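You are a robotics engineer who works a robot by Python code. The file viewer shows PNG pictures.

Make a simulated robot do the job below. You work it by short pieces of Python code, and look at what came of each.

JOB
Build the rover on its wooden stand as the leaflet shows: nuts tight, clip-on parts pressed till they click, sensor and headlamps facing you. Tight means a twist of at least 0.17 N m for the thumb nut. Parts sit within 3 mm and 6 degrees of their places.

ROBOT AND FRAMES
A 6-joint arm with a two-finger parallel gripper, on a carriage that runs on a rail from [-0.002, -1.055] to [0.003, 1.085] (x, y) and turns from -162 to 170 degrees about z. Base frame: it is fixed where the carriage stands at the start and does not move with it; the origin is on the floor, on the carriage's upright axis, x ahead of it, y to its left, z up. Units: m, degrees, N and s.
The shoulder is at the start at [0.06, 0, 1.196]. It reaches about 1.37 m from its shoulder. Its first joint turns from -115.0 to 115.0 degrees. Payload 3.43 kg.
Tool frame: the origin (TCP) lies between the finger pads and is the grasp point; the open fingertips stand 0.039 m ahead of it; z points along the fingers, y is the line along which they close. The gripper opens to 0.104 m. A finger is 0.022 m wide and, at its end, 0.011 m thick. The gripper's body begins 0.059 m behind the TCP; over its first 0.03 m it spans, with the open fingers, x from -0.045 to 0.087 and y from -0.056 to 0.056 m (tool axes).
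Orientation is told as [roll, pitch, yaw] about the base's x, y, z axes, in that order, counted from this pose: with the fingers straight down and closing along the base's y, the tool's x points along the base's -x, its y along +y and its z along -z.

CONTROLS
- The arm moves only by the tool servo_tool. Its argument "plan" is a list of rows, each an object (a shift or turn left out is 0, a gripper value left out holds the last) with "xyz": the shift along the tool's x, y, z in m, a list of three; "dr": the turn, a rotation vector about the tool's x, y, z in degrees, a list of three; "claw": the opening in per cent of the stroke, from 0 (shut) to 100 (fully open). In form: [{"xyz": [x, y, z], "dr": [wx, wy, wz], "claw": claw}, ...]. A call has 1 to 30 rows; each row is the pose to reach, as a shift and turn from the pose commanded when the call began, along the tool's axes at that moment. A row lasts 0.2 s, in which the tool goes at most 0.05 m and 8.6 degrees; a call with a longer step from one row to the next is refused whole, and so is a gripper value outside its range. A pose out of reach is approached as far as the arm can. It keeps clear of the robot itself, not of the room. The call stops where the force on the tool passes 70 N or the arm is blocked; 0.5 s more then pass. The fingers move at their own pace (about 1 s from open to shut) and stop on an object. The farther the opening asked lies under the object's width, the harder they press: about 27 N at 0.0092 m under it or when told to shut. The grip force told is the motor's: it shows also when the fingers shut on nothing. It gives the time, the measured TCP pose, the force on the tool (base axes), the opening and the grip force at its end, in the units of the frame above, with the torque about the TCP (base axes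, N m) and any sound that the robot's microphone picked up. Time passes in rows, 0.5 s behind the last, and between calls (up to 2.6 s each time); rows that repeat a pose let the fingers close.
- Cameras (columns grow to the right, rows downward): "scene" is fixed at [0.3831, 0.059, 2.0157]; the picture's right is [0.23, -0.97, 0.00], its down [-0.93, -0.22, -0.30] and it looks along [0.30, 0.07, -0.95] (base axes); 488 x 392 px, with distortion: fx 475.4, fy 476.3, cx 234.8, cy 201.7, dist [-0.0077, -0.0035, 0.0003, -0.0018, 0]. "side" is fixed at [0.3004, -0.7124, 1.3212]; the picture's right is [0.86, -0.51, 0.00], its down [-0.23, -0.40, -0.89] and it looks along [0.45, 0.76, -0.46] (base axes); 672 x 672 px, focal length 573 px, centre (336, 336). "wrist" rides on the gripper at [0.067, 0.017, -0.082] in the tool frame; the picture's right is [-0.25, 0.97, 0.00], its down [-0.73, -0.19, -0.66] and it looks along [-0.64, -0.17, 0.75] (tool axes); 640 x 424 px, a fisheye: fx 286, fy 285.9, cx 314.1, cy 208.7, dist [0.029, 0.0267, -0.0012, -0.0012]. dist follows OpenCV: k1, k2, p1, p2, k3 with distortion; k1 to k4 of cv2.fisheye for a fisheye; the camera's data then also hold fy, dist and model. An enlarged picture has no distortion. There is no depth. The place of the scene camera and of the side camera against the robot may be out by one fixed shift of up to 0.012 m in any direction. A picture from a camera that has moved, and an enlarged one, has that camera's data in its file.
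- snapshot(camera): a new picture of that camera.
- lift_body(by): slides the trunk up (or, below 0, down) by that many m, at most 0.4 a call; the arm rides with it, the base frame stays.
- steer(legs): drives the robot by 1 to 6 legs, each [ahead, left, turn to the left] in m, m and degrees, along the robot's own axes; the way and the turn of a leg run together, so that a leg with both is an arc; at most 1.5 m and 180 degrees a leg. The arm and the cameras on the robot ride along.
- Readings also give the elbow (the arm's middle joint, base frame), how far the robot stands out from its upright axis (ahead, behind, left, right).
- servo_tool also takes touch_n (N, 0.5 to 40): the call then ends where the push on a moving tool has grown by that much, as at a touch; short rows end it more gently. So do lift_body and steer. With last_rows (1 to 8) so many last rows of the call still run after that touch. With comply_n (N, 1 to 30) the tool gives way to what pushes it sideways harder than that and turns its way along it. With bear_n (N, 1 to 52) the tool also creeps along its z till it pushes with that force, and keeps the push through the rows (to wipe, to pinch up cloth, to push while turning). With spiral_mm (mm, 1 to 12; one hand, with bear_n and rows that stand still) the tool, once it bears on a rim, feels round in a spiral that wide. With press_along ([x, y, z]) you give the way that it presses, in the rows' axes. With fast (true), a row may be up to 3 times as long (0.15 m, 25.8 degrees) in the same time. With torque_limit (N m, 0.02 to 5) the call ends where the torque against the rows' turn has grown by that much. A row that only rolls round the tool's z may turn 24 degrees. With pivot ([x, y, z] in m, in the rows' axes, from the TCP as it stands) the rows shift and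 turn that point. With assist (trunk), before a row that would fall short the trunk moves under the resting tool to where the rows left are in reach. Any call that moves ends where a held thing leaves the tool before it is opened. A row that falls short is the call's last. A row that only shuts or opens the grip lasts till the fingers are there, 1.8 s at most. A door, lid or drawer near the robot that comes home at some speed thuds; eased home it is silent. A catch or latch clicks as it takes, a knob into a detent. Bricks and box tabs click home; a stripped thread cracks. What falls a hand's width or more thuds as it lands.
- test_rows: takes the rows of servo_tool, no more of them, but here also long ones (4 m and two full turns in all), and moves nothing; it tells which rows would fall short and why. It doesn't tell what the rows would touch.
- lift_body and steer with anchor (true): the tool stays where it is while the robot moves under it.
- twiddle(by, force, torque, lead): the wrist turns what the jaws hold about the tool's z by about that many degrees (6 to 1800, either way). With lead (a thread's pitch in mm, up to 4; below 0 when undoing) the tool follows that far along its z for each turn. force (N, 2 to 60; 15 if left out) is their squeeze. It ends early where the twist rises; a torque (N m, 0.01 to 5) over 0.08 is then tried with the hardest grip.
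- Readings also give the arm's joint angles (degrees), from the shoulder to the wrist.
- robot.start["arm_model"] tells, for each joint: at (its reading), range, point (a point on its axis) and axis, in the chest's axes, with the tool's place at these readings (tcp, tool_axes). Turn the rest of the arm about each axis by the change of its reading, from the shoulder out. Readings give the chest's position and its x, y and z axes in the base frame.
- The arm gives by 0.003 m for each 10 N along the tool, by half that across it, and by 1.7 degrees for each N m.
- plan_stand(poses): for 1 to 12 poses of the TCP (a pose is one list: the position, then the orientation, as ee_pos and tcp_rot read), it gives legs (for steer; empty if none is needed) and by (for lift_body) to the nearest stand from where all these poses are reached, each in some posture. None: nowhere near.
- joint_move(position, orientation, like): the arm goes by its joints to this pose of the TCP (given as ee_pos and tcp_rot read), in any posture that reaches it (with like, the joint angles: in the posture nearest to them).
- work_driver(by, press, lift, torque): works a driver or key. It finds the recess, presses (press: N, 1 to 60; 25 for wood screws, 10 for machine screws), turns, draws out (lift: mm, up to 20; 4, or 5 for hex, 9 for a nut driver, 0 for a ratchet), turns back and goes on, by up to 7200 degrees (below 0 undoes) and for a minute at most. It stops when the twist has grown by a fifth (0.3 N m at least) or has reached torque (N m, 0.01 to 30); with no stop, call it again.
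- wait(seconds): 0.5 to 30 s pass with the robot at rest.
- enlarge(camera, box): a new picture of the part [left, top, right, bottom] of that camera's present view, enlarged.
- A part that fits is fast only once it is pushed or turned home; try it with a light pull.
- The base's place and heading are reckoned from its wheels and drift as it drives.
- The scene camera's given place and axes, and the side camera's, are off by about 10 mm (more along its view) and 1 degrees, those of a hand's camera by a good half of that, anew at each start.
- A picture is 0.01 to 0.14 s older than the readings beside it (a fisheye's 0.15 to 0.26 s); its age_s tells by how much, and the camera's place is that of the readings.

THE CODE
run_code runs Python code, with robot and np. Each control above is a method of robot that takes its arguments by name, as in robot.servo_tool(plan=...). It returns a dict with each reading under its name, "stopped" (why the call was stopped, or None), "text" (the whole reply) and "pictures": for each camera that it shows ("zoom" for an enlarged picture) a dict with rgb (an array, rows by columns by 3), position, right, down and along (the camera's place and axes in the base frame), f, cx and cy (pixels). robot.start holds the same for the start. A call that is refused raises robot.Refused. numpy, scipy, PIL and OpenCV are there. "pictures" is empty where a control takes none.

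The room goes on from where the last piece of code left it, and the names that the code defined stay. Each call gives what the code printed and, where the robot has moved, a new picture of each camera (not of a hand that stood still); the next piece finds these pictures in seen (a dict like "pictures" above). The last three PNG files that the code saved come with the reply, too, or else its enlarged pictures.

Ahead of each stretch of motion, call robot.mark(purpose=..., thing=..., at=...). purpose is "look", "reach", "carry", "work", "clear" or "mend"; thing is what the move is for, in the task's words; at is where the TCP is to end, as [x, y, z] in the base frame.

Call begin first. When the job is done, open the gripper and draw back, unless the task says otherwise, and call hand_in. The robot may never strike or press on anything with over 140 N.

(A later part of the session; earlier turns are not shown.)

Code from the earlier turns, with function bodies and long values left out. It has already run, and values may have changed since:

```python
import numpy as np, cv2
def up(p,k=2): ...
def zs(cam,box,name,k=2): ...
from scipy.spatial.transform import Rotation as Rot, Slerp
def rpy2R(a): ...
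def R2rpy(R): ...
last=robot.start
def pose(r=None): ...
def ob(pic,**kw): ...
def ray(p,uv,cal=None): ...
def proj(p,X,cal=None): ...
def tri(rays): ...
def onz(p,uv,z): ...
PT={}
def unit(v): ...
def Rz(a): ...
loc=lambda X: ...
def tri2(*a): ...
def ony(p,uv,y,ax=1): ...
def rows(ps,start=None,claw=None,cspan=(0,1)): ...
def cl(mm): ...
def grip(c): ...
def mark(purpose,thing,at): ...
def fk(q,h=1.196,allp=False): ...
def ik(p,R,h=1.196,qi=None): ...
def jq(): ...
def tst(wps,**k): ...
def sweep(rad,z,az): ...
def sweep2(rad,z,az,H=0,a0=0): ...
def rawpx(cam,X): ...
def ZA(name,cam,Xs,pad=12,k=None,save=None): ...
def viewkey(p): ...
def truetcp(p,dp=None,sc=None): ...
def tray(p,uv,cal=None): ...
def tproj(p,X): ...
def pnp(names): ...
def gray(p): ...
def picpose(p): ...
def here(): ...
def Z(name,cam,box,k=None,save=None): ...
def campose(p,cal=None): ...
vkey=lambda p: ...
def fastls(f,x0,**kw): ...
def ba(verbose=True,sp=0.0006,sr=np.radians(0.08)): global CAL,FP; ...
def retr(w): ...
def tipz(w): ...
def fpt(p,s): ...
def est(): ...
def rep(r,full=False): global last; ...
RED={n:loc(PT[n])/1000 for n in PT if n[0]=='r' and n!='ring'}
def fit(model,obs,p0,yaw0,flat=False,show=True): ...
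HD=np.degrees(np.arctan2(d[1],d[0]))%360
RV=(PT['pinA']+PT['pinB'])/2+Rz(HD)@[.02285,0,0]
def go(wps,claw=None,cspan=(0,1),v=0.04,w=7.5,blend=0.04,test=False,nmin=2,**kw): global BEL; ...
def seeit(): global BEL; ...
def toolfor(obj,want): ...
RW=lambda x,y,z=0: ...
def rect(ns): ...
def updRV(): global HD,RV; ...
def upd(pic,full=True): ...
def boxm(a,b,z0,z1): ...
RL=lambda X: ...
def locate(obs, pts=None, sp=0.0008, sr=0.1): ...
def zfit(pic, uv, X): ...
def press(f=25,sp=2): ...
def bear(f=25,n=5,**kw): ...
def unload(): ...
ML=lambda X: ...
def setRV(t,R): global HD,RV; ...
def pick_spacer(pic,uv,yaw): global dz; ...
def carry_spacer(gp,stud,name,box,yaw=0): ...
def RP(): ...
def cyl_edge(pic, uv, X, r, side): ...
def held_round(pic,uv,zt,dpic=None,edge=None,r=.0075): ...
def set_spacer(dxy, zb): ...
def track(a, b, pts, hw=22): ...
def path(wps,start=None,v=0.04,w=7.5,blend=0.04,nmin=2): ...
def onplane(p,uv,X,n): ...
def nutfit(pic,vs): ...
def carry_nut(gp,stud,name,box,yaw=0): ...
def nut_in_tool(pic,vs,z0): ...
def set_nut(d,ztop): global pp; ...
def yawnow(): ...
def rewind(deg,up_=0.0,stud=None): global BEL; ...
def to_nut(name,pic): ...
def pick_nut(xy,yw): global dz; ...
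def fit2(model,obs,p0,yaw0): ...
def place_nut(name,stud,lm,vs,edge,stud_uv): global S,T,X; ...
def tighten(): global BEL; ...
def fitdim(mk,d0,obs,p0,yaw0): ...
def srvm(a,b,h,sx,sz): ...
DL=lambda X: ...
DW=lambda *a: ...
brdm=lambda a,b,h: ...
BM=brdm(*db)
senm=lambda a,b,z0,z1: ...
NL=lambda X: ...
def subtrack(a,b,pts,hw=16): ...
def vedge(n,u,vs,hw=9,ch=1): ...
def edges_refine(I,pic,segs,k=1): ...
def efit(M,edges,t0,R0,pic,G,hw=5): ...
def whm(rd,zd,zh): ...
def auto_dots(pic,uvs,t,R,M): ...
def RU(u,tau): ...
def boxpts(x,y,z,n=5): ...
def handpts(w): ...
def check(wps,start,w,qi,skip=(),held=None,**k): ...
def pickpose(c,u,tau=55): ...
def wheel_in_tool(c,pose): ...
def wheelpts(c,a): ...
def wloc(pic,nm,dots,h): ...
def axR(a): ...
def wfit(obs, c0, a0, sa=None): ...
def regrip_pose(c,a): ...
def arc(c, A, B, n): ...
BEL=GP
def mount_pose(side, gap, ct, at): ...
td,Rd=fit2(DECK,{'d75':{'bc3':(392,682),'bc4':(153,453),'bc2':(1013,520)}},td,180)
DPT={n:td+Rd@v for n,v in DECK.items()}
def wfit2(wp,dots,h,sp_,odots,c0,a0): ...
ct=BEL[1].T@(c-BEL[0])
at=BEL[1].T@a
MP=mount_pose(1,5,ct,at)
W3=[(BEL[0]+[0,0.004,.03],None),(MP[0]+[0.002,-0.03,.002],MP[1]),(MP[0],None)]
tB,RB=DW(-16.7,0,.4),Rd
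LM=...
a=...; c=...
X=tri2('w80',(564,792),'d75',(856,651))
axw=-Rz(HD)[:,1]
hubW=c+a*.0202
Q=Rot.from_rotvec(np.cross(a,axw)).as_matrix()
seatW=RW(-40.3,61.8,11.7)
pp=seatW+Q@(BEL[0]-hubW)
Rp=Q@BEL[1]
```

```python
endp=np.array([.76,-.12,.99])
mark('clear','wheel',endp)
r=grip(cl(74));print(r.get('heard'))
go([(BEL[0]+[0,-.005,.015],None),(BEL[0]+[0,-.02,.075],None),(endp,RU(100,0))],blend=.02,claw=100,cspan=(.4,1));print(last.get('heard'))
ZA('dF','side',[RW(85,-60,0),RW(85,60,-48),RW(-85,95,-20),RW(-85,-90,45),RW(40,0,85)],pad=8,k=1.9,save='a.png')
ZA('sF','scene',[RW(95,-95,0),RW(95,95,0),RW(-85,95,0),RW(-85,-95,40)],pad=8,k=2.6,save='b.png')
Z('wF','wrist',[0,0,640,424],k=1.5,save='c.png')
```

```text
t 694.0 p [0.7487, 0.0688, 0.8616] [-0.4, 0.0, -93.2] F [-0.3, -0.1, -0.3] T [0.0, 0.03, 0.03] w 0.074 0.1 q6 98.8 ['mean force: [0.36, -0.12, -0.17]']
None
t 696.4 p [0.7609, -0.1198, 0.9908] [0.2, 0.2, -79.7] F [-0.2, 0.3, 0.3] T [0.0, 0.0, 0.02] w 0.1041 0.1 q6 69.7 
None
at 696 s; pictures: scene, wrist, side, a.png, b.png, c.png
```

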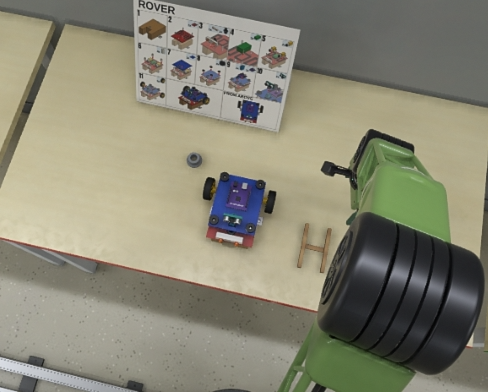

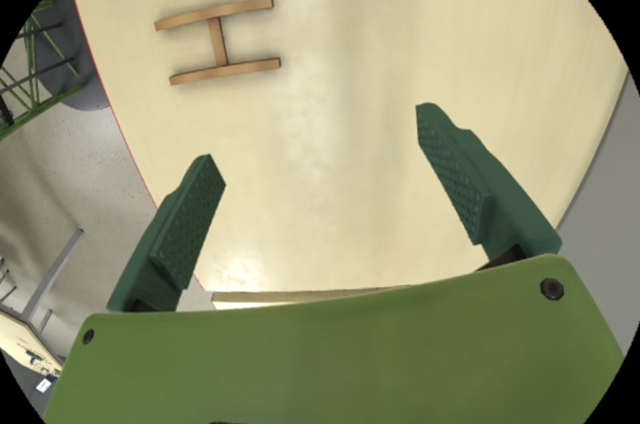

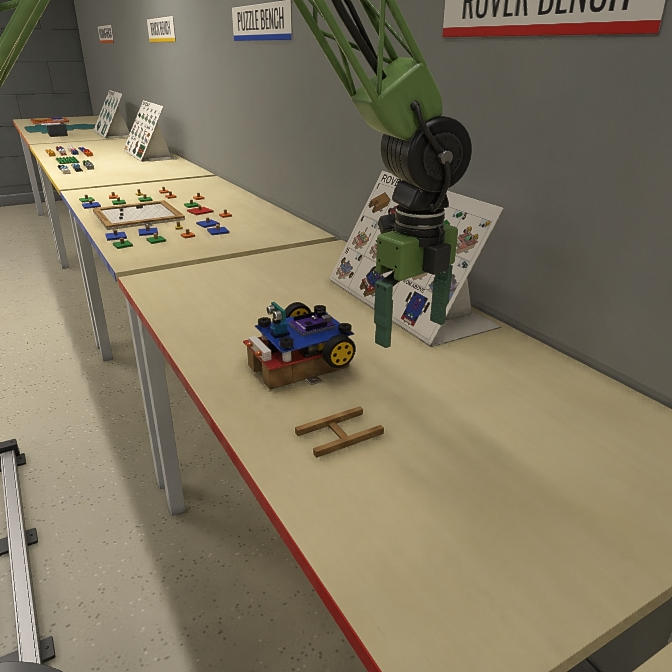

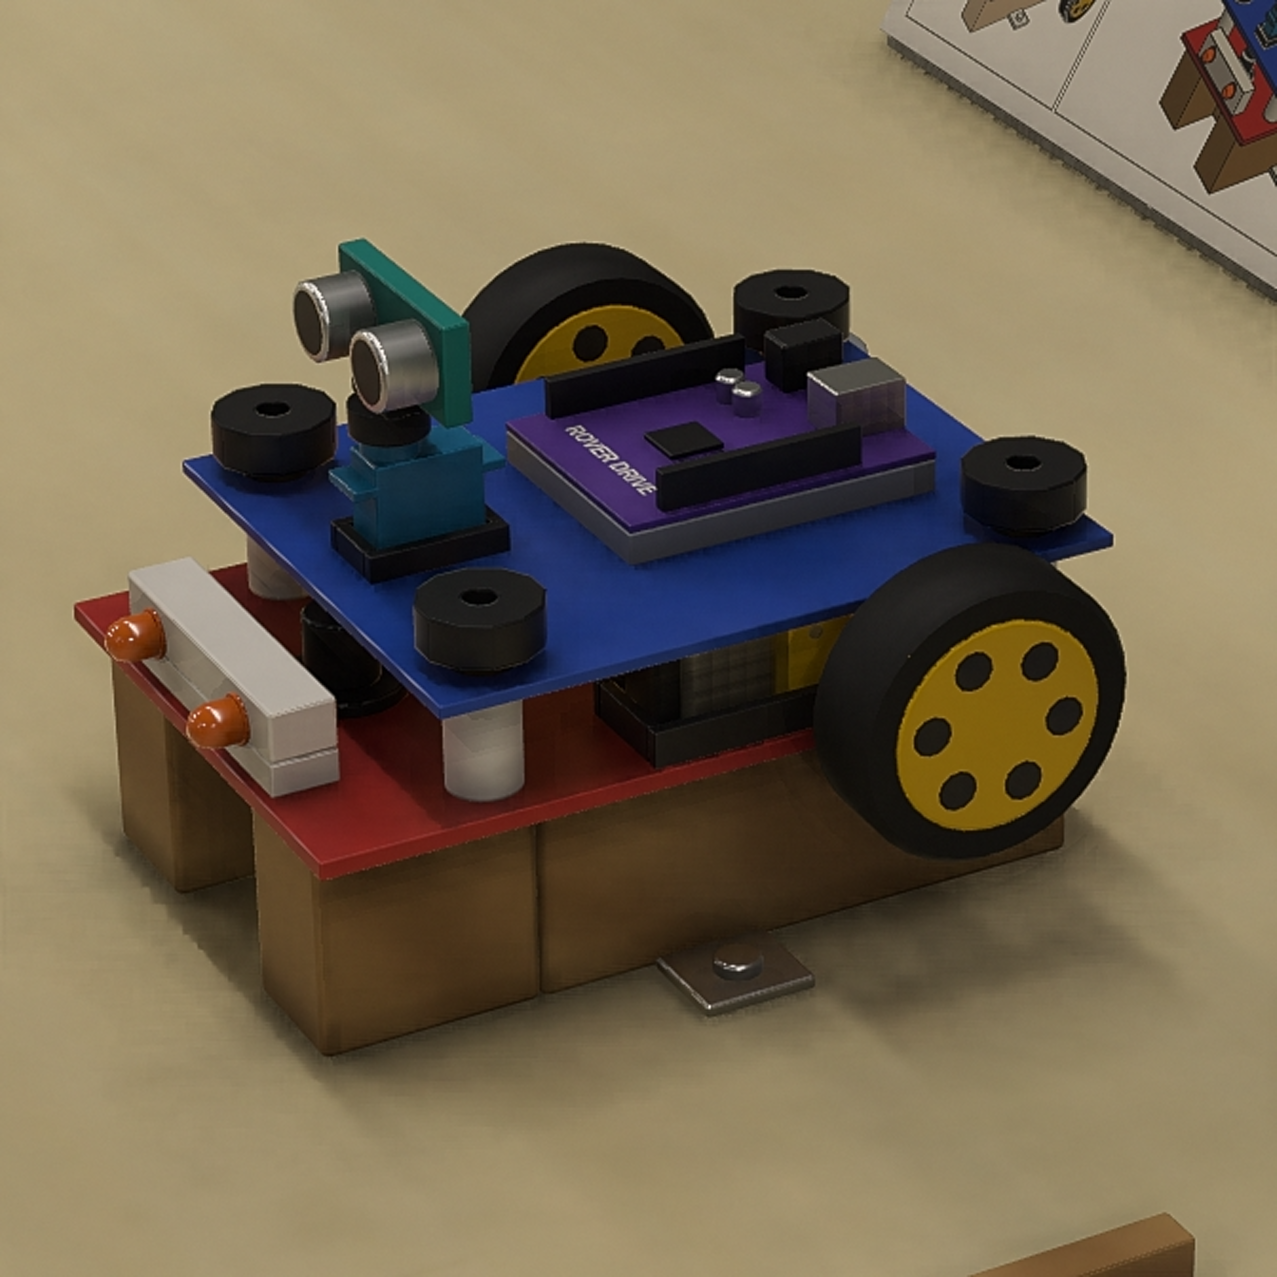

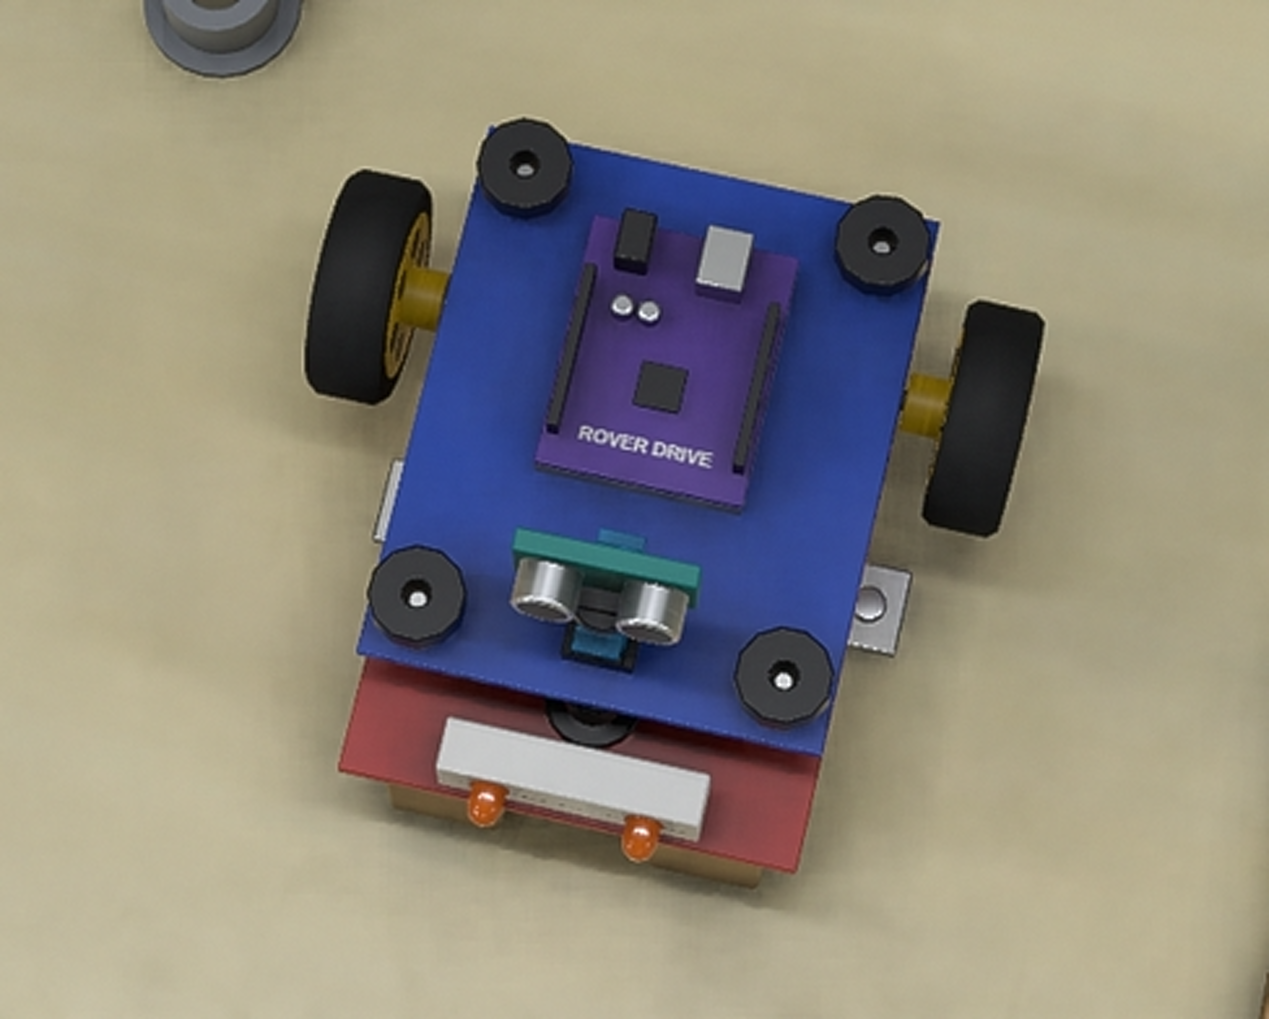

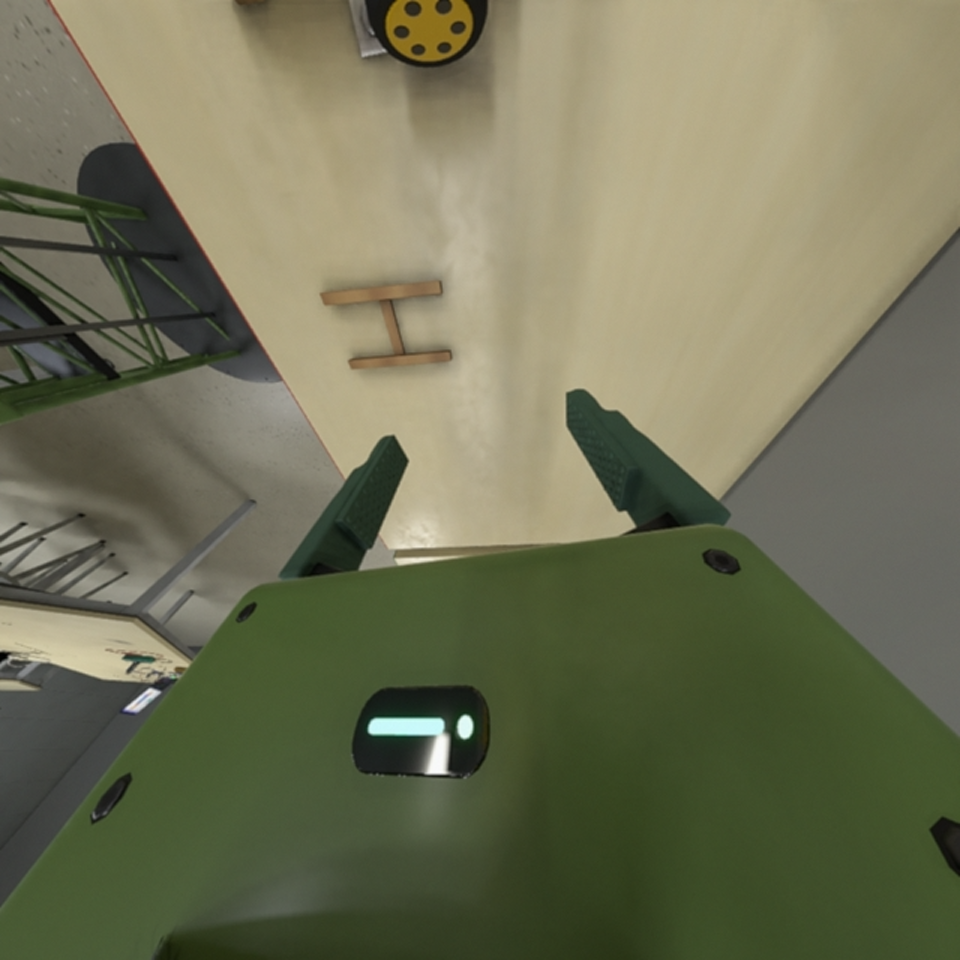

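```python
t,R=fit(RED,{'dF':{'rc1':(321,866),'rc2':(75,605)},'sF':{'rc1':(798,870),'rc2':(339,768),'rs1':(784,681),'rs2':(417,599),'rs3':(524,170),'rs4':(882,247)}},RV,HD,flat=True);print(t,RV);setRV(np.array([t[0],t[1],RV[2]]),R)
for nm,a_,b_ in [('nut1',(478,597),(784,676)),('nut2',(272,408),(416,593)),('nut3',(791,292),(524,163)),('nut4',(1023,462),(882,240)),('sensor tFR',(339,245),(513,549)),('sensor tBR',(363,239),(517,530)),('sensor tBL',(469,320),(700,566)),('sensor tFL',(443,328),(697,585)),('board FR',(505,424),(536,461)),('board FL',(632,528),(744,505)),('board BL',(934,450),(798,258))]:
    X=tri2('dF',a_,'sF',b_);print(nm,RL(X[0]),round(X[1]*1000,2))
D=[RL(onplane('dF',uv,RW(0,91.8,0),Rz(HD)[:,1])) for uv in [(974,671),(1039,662),(1063,716),(1022,780),(957,790),(932,736)]];print('near wheel',np.mean(D,0))
for nm,uvs in [('near',[(980,301),(1037,309),(993,535),(930,523)]),('far',[(362,171),(423,180),(377,403),(314,391)])]:print(nm,[RL(onz('sF',uv,RV[2]+.0116))[:2].round(1).tolist() for uv in uvs])
for n in('pinA','ring'):pass
print(rawpx('scene',np.array([PT['ring']])))
ZA('sAll','scene',[[.55,-.35,.78],[1.15,.5,.78],[.55,.4,.78]],pad=5,k=2.4,save='a.png')
```

```text
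fit [  0.7088   0.1442   0.8282 179.8692] rms 1.0 []
[0.7088 0.1442 0.8282] [0.7084 0.1433 0.8285]
nut1 [45.9  47.04 39.27] 0.03
nut2 [ 45.56 -47.26  39.38] 0.05
nut3 [-71.84 -47.15  39.16] 0.03
nut4 [-71.73  46.96  39.22] 0.02
sensor tFR [ 40.4 -22.3  82.8] 0.07
sensor tBR [ 35.45 -22.4   82.93] 0.2
sensor tBL [34.56 22.68 83.29] 0.17
sensor tFL [39.61 22.88 82.97] 0.19
board FR [  4.36 -26.32  35.01] 0.27
board FL [ 3.82 27.55 34.92] 0.12
board BL [-63.45  26.86  35.42] 0.09
near wheel [-39.7617  91.8     10.4217]
near [[-70.6, 74.7], [-71.8, 89.6], [-9.3, 90.7], [-8.8, 74.3]]
far [[-69.9, -91.2], [-71.0, -74.9], [-8.7, -72.1], [-8.2, -88.8]]
[[193.7062 157.7305]]
at 696 s; pictures: a.png
```

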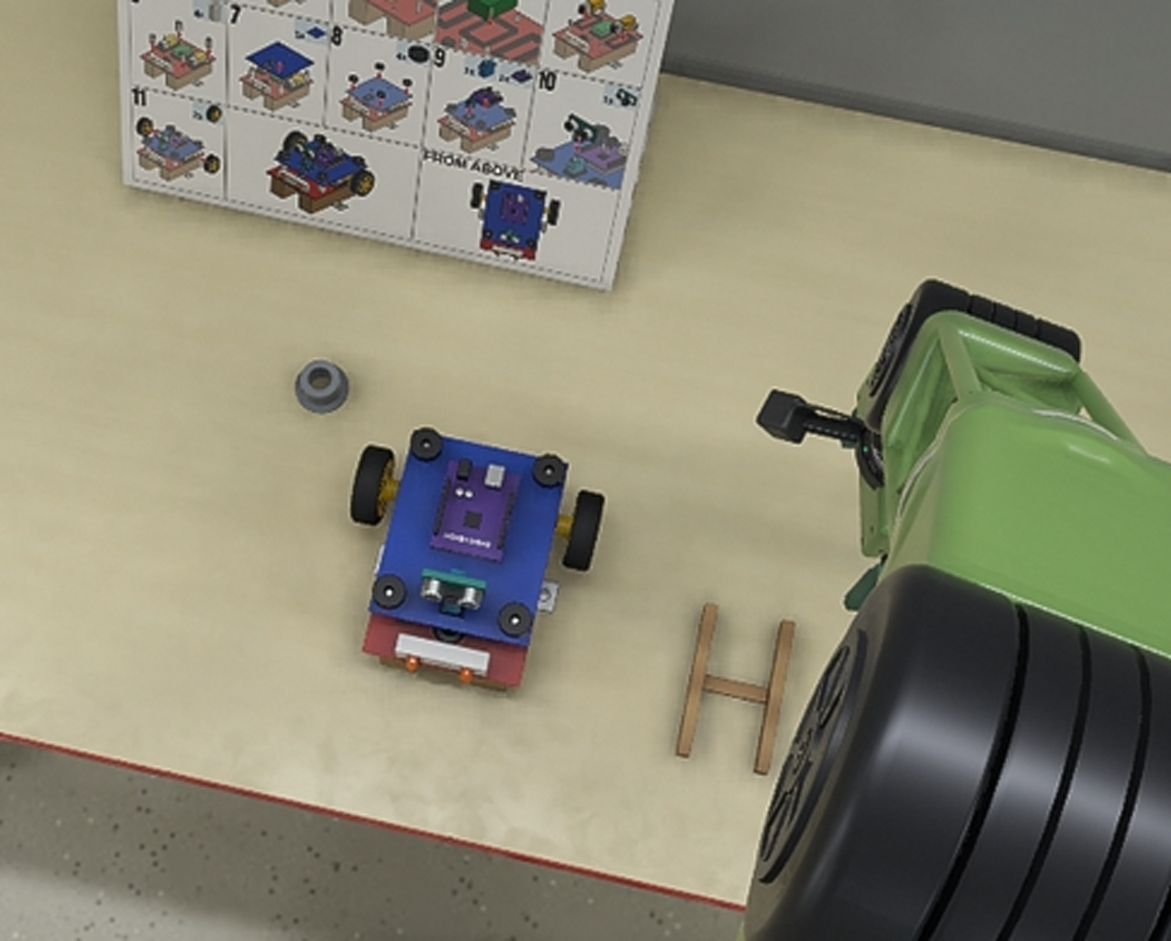

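```python
from PIL import Image
for c in ["scene","side","wrist"]:
    r = robot.snapshot(camera=c)
    p = r["pictures"][c]
    Image.fromarray(np.asarray(p["rgb"]).astype(np.uint8)).save(f"final_{c}.png")
print(r["text"])
```

```text
taken
at 696 s; pictures: final_scene.png, final_side.png, final_wrist.png
```

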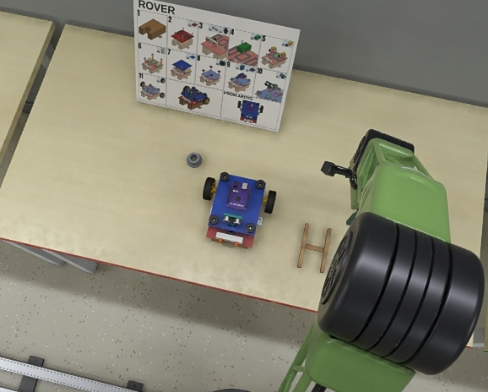

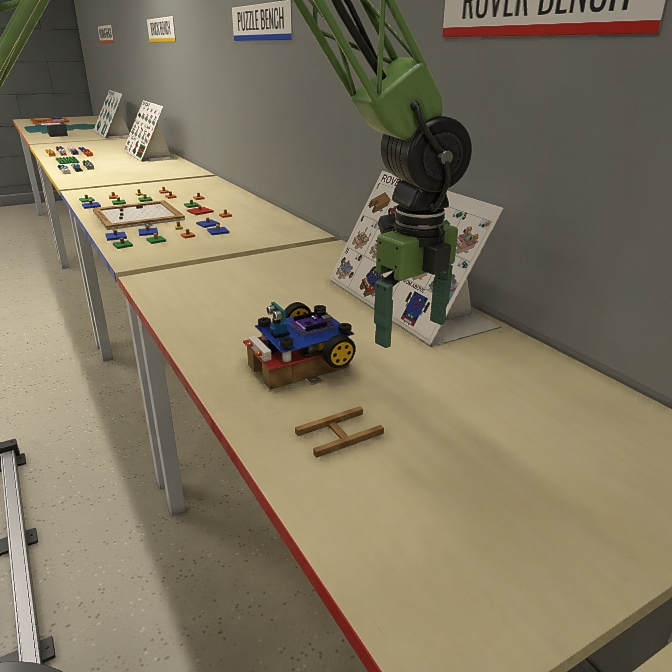

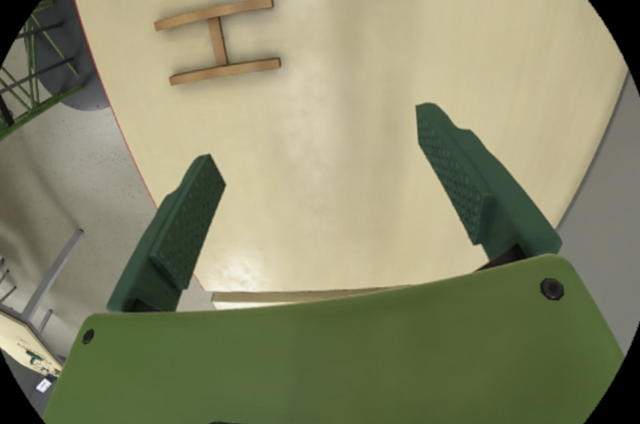

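Request:
hand_in()

```text
Handed in.
```

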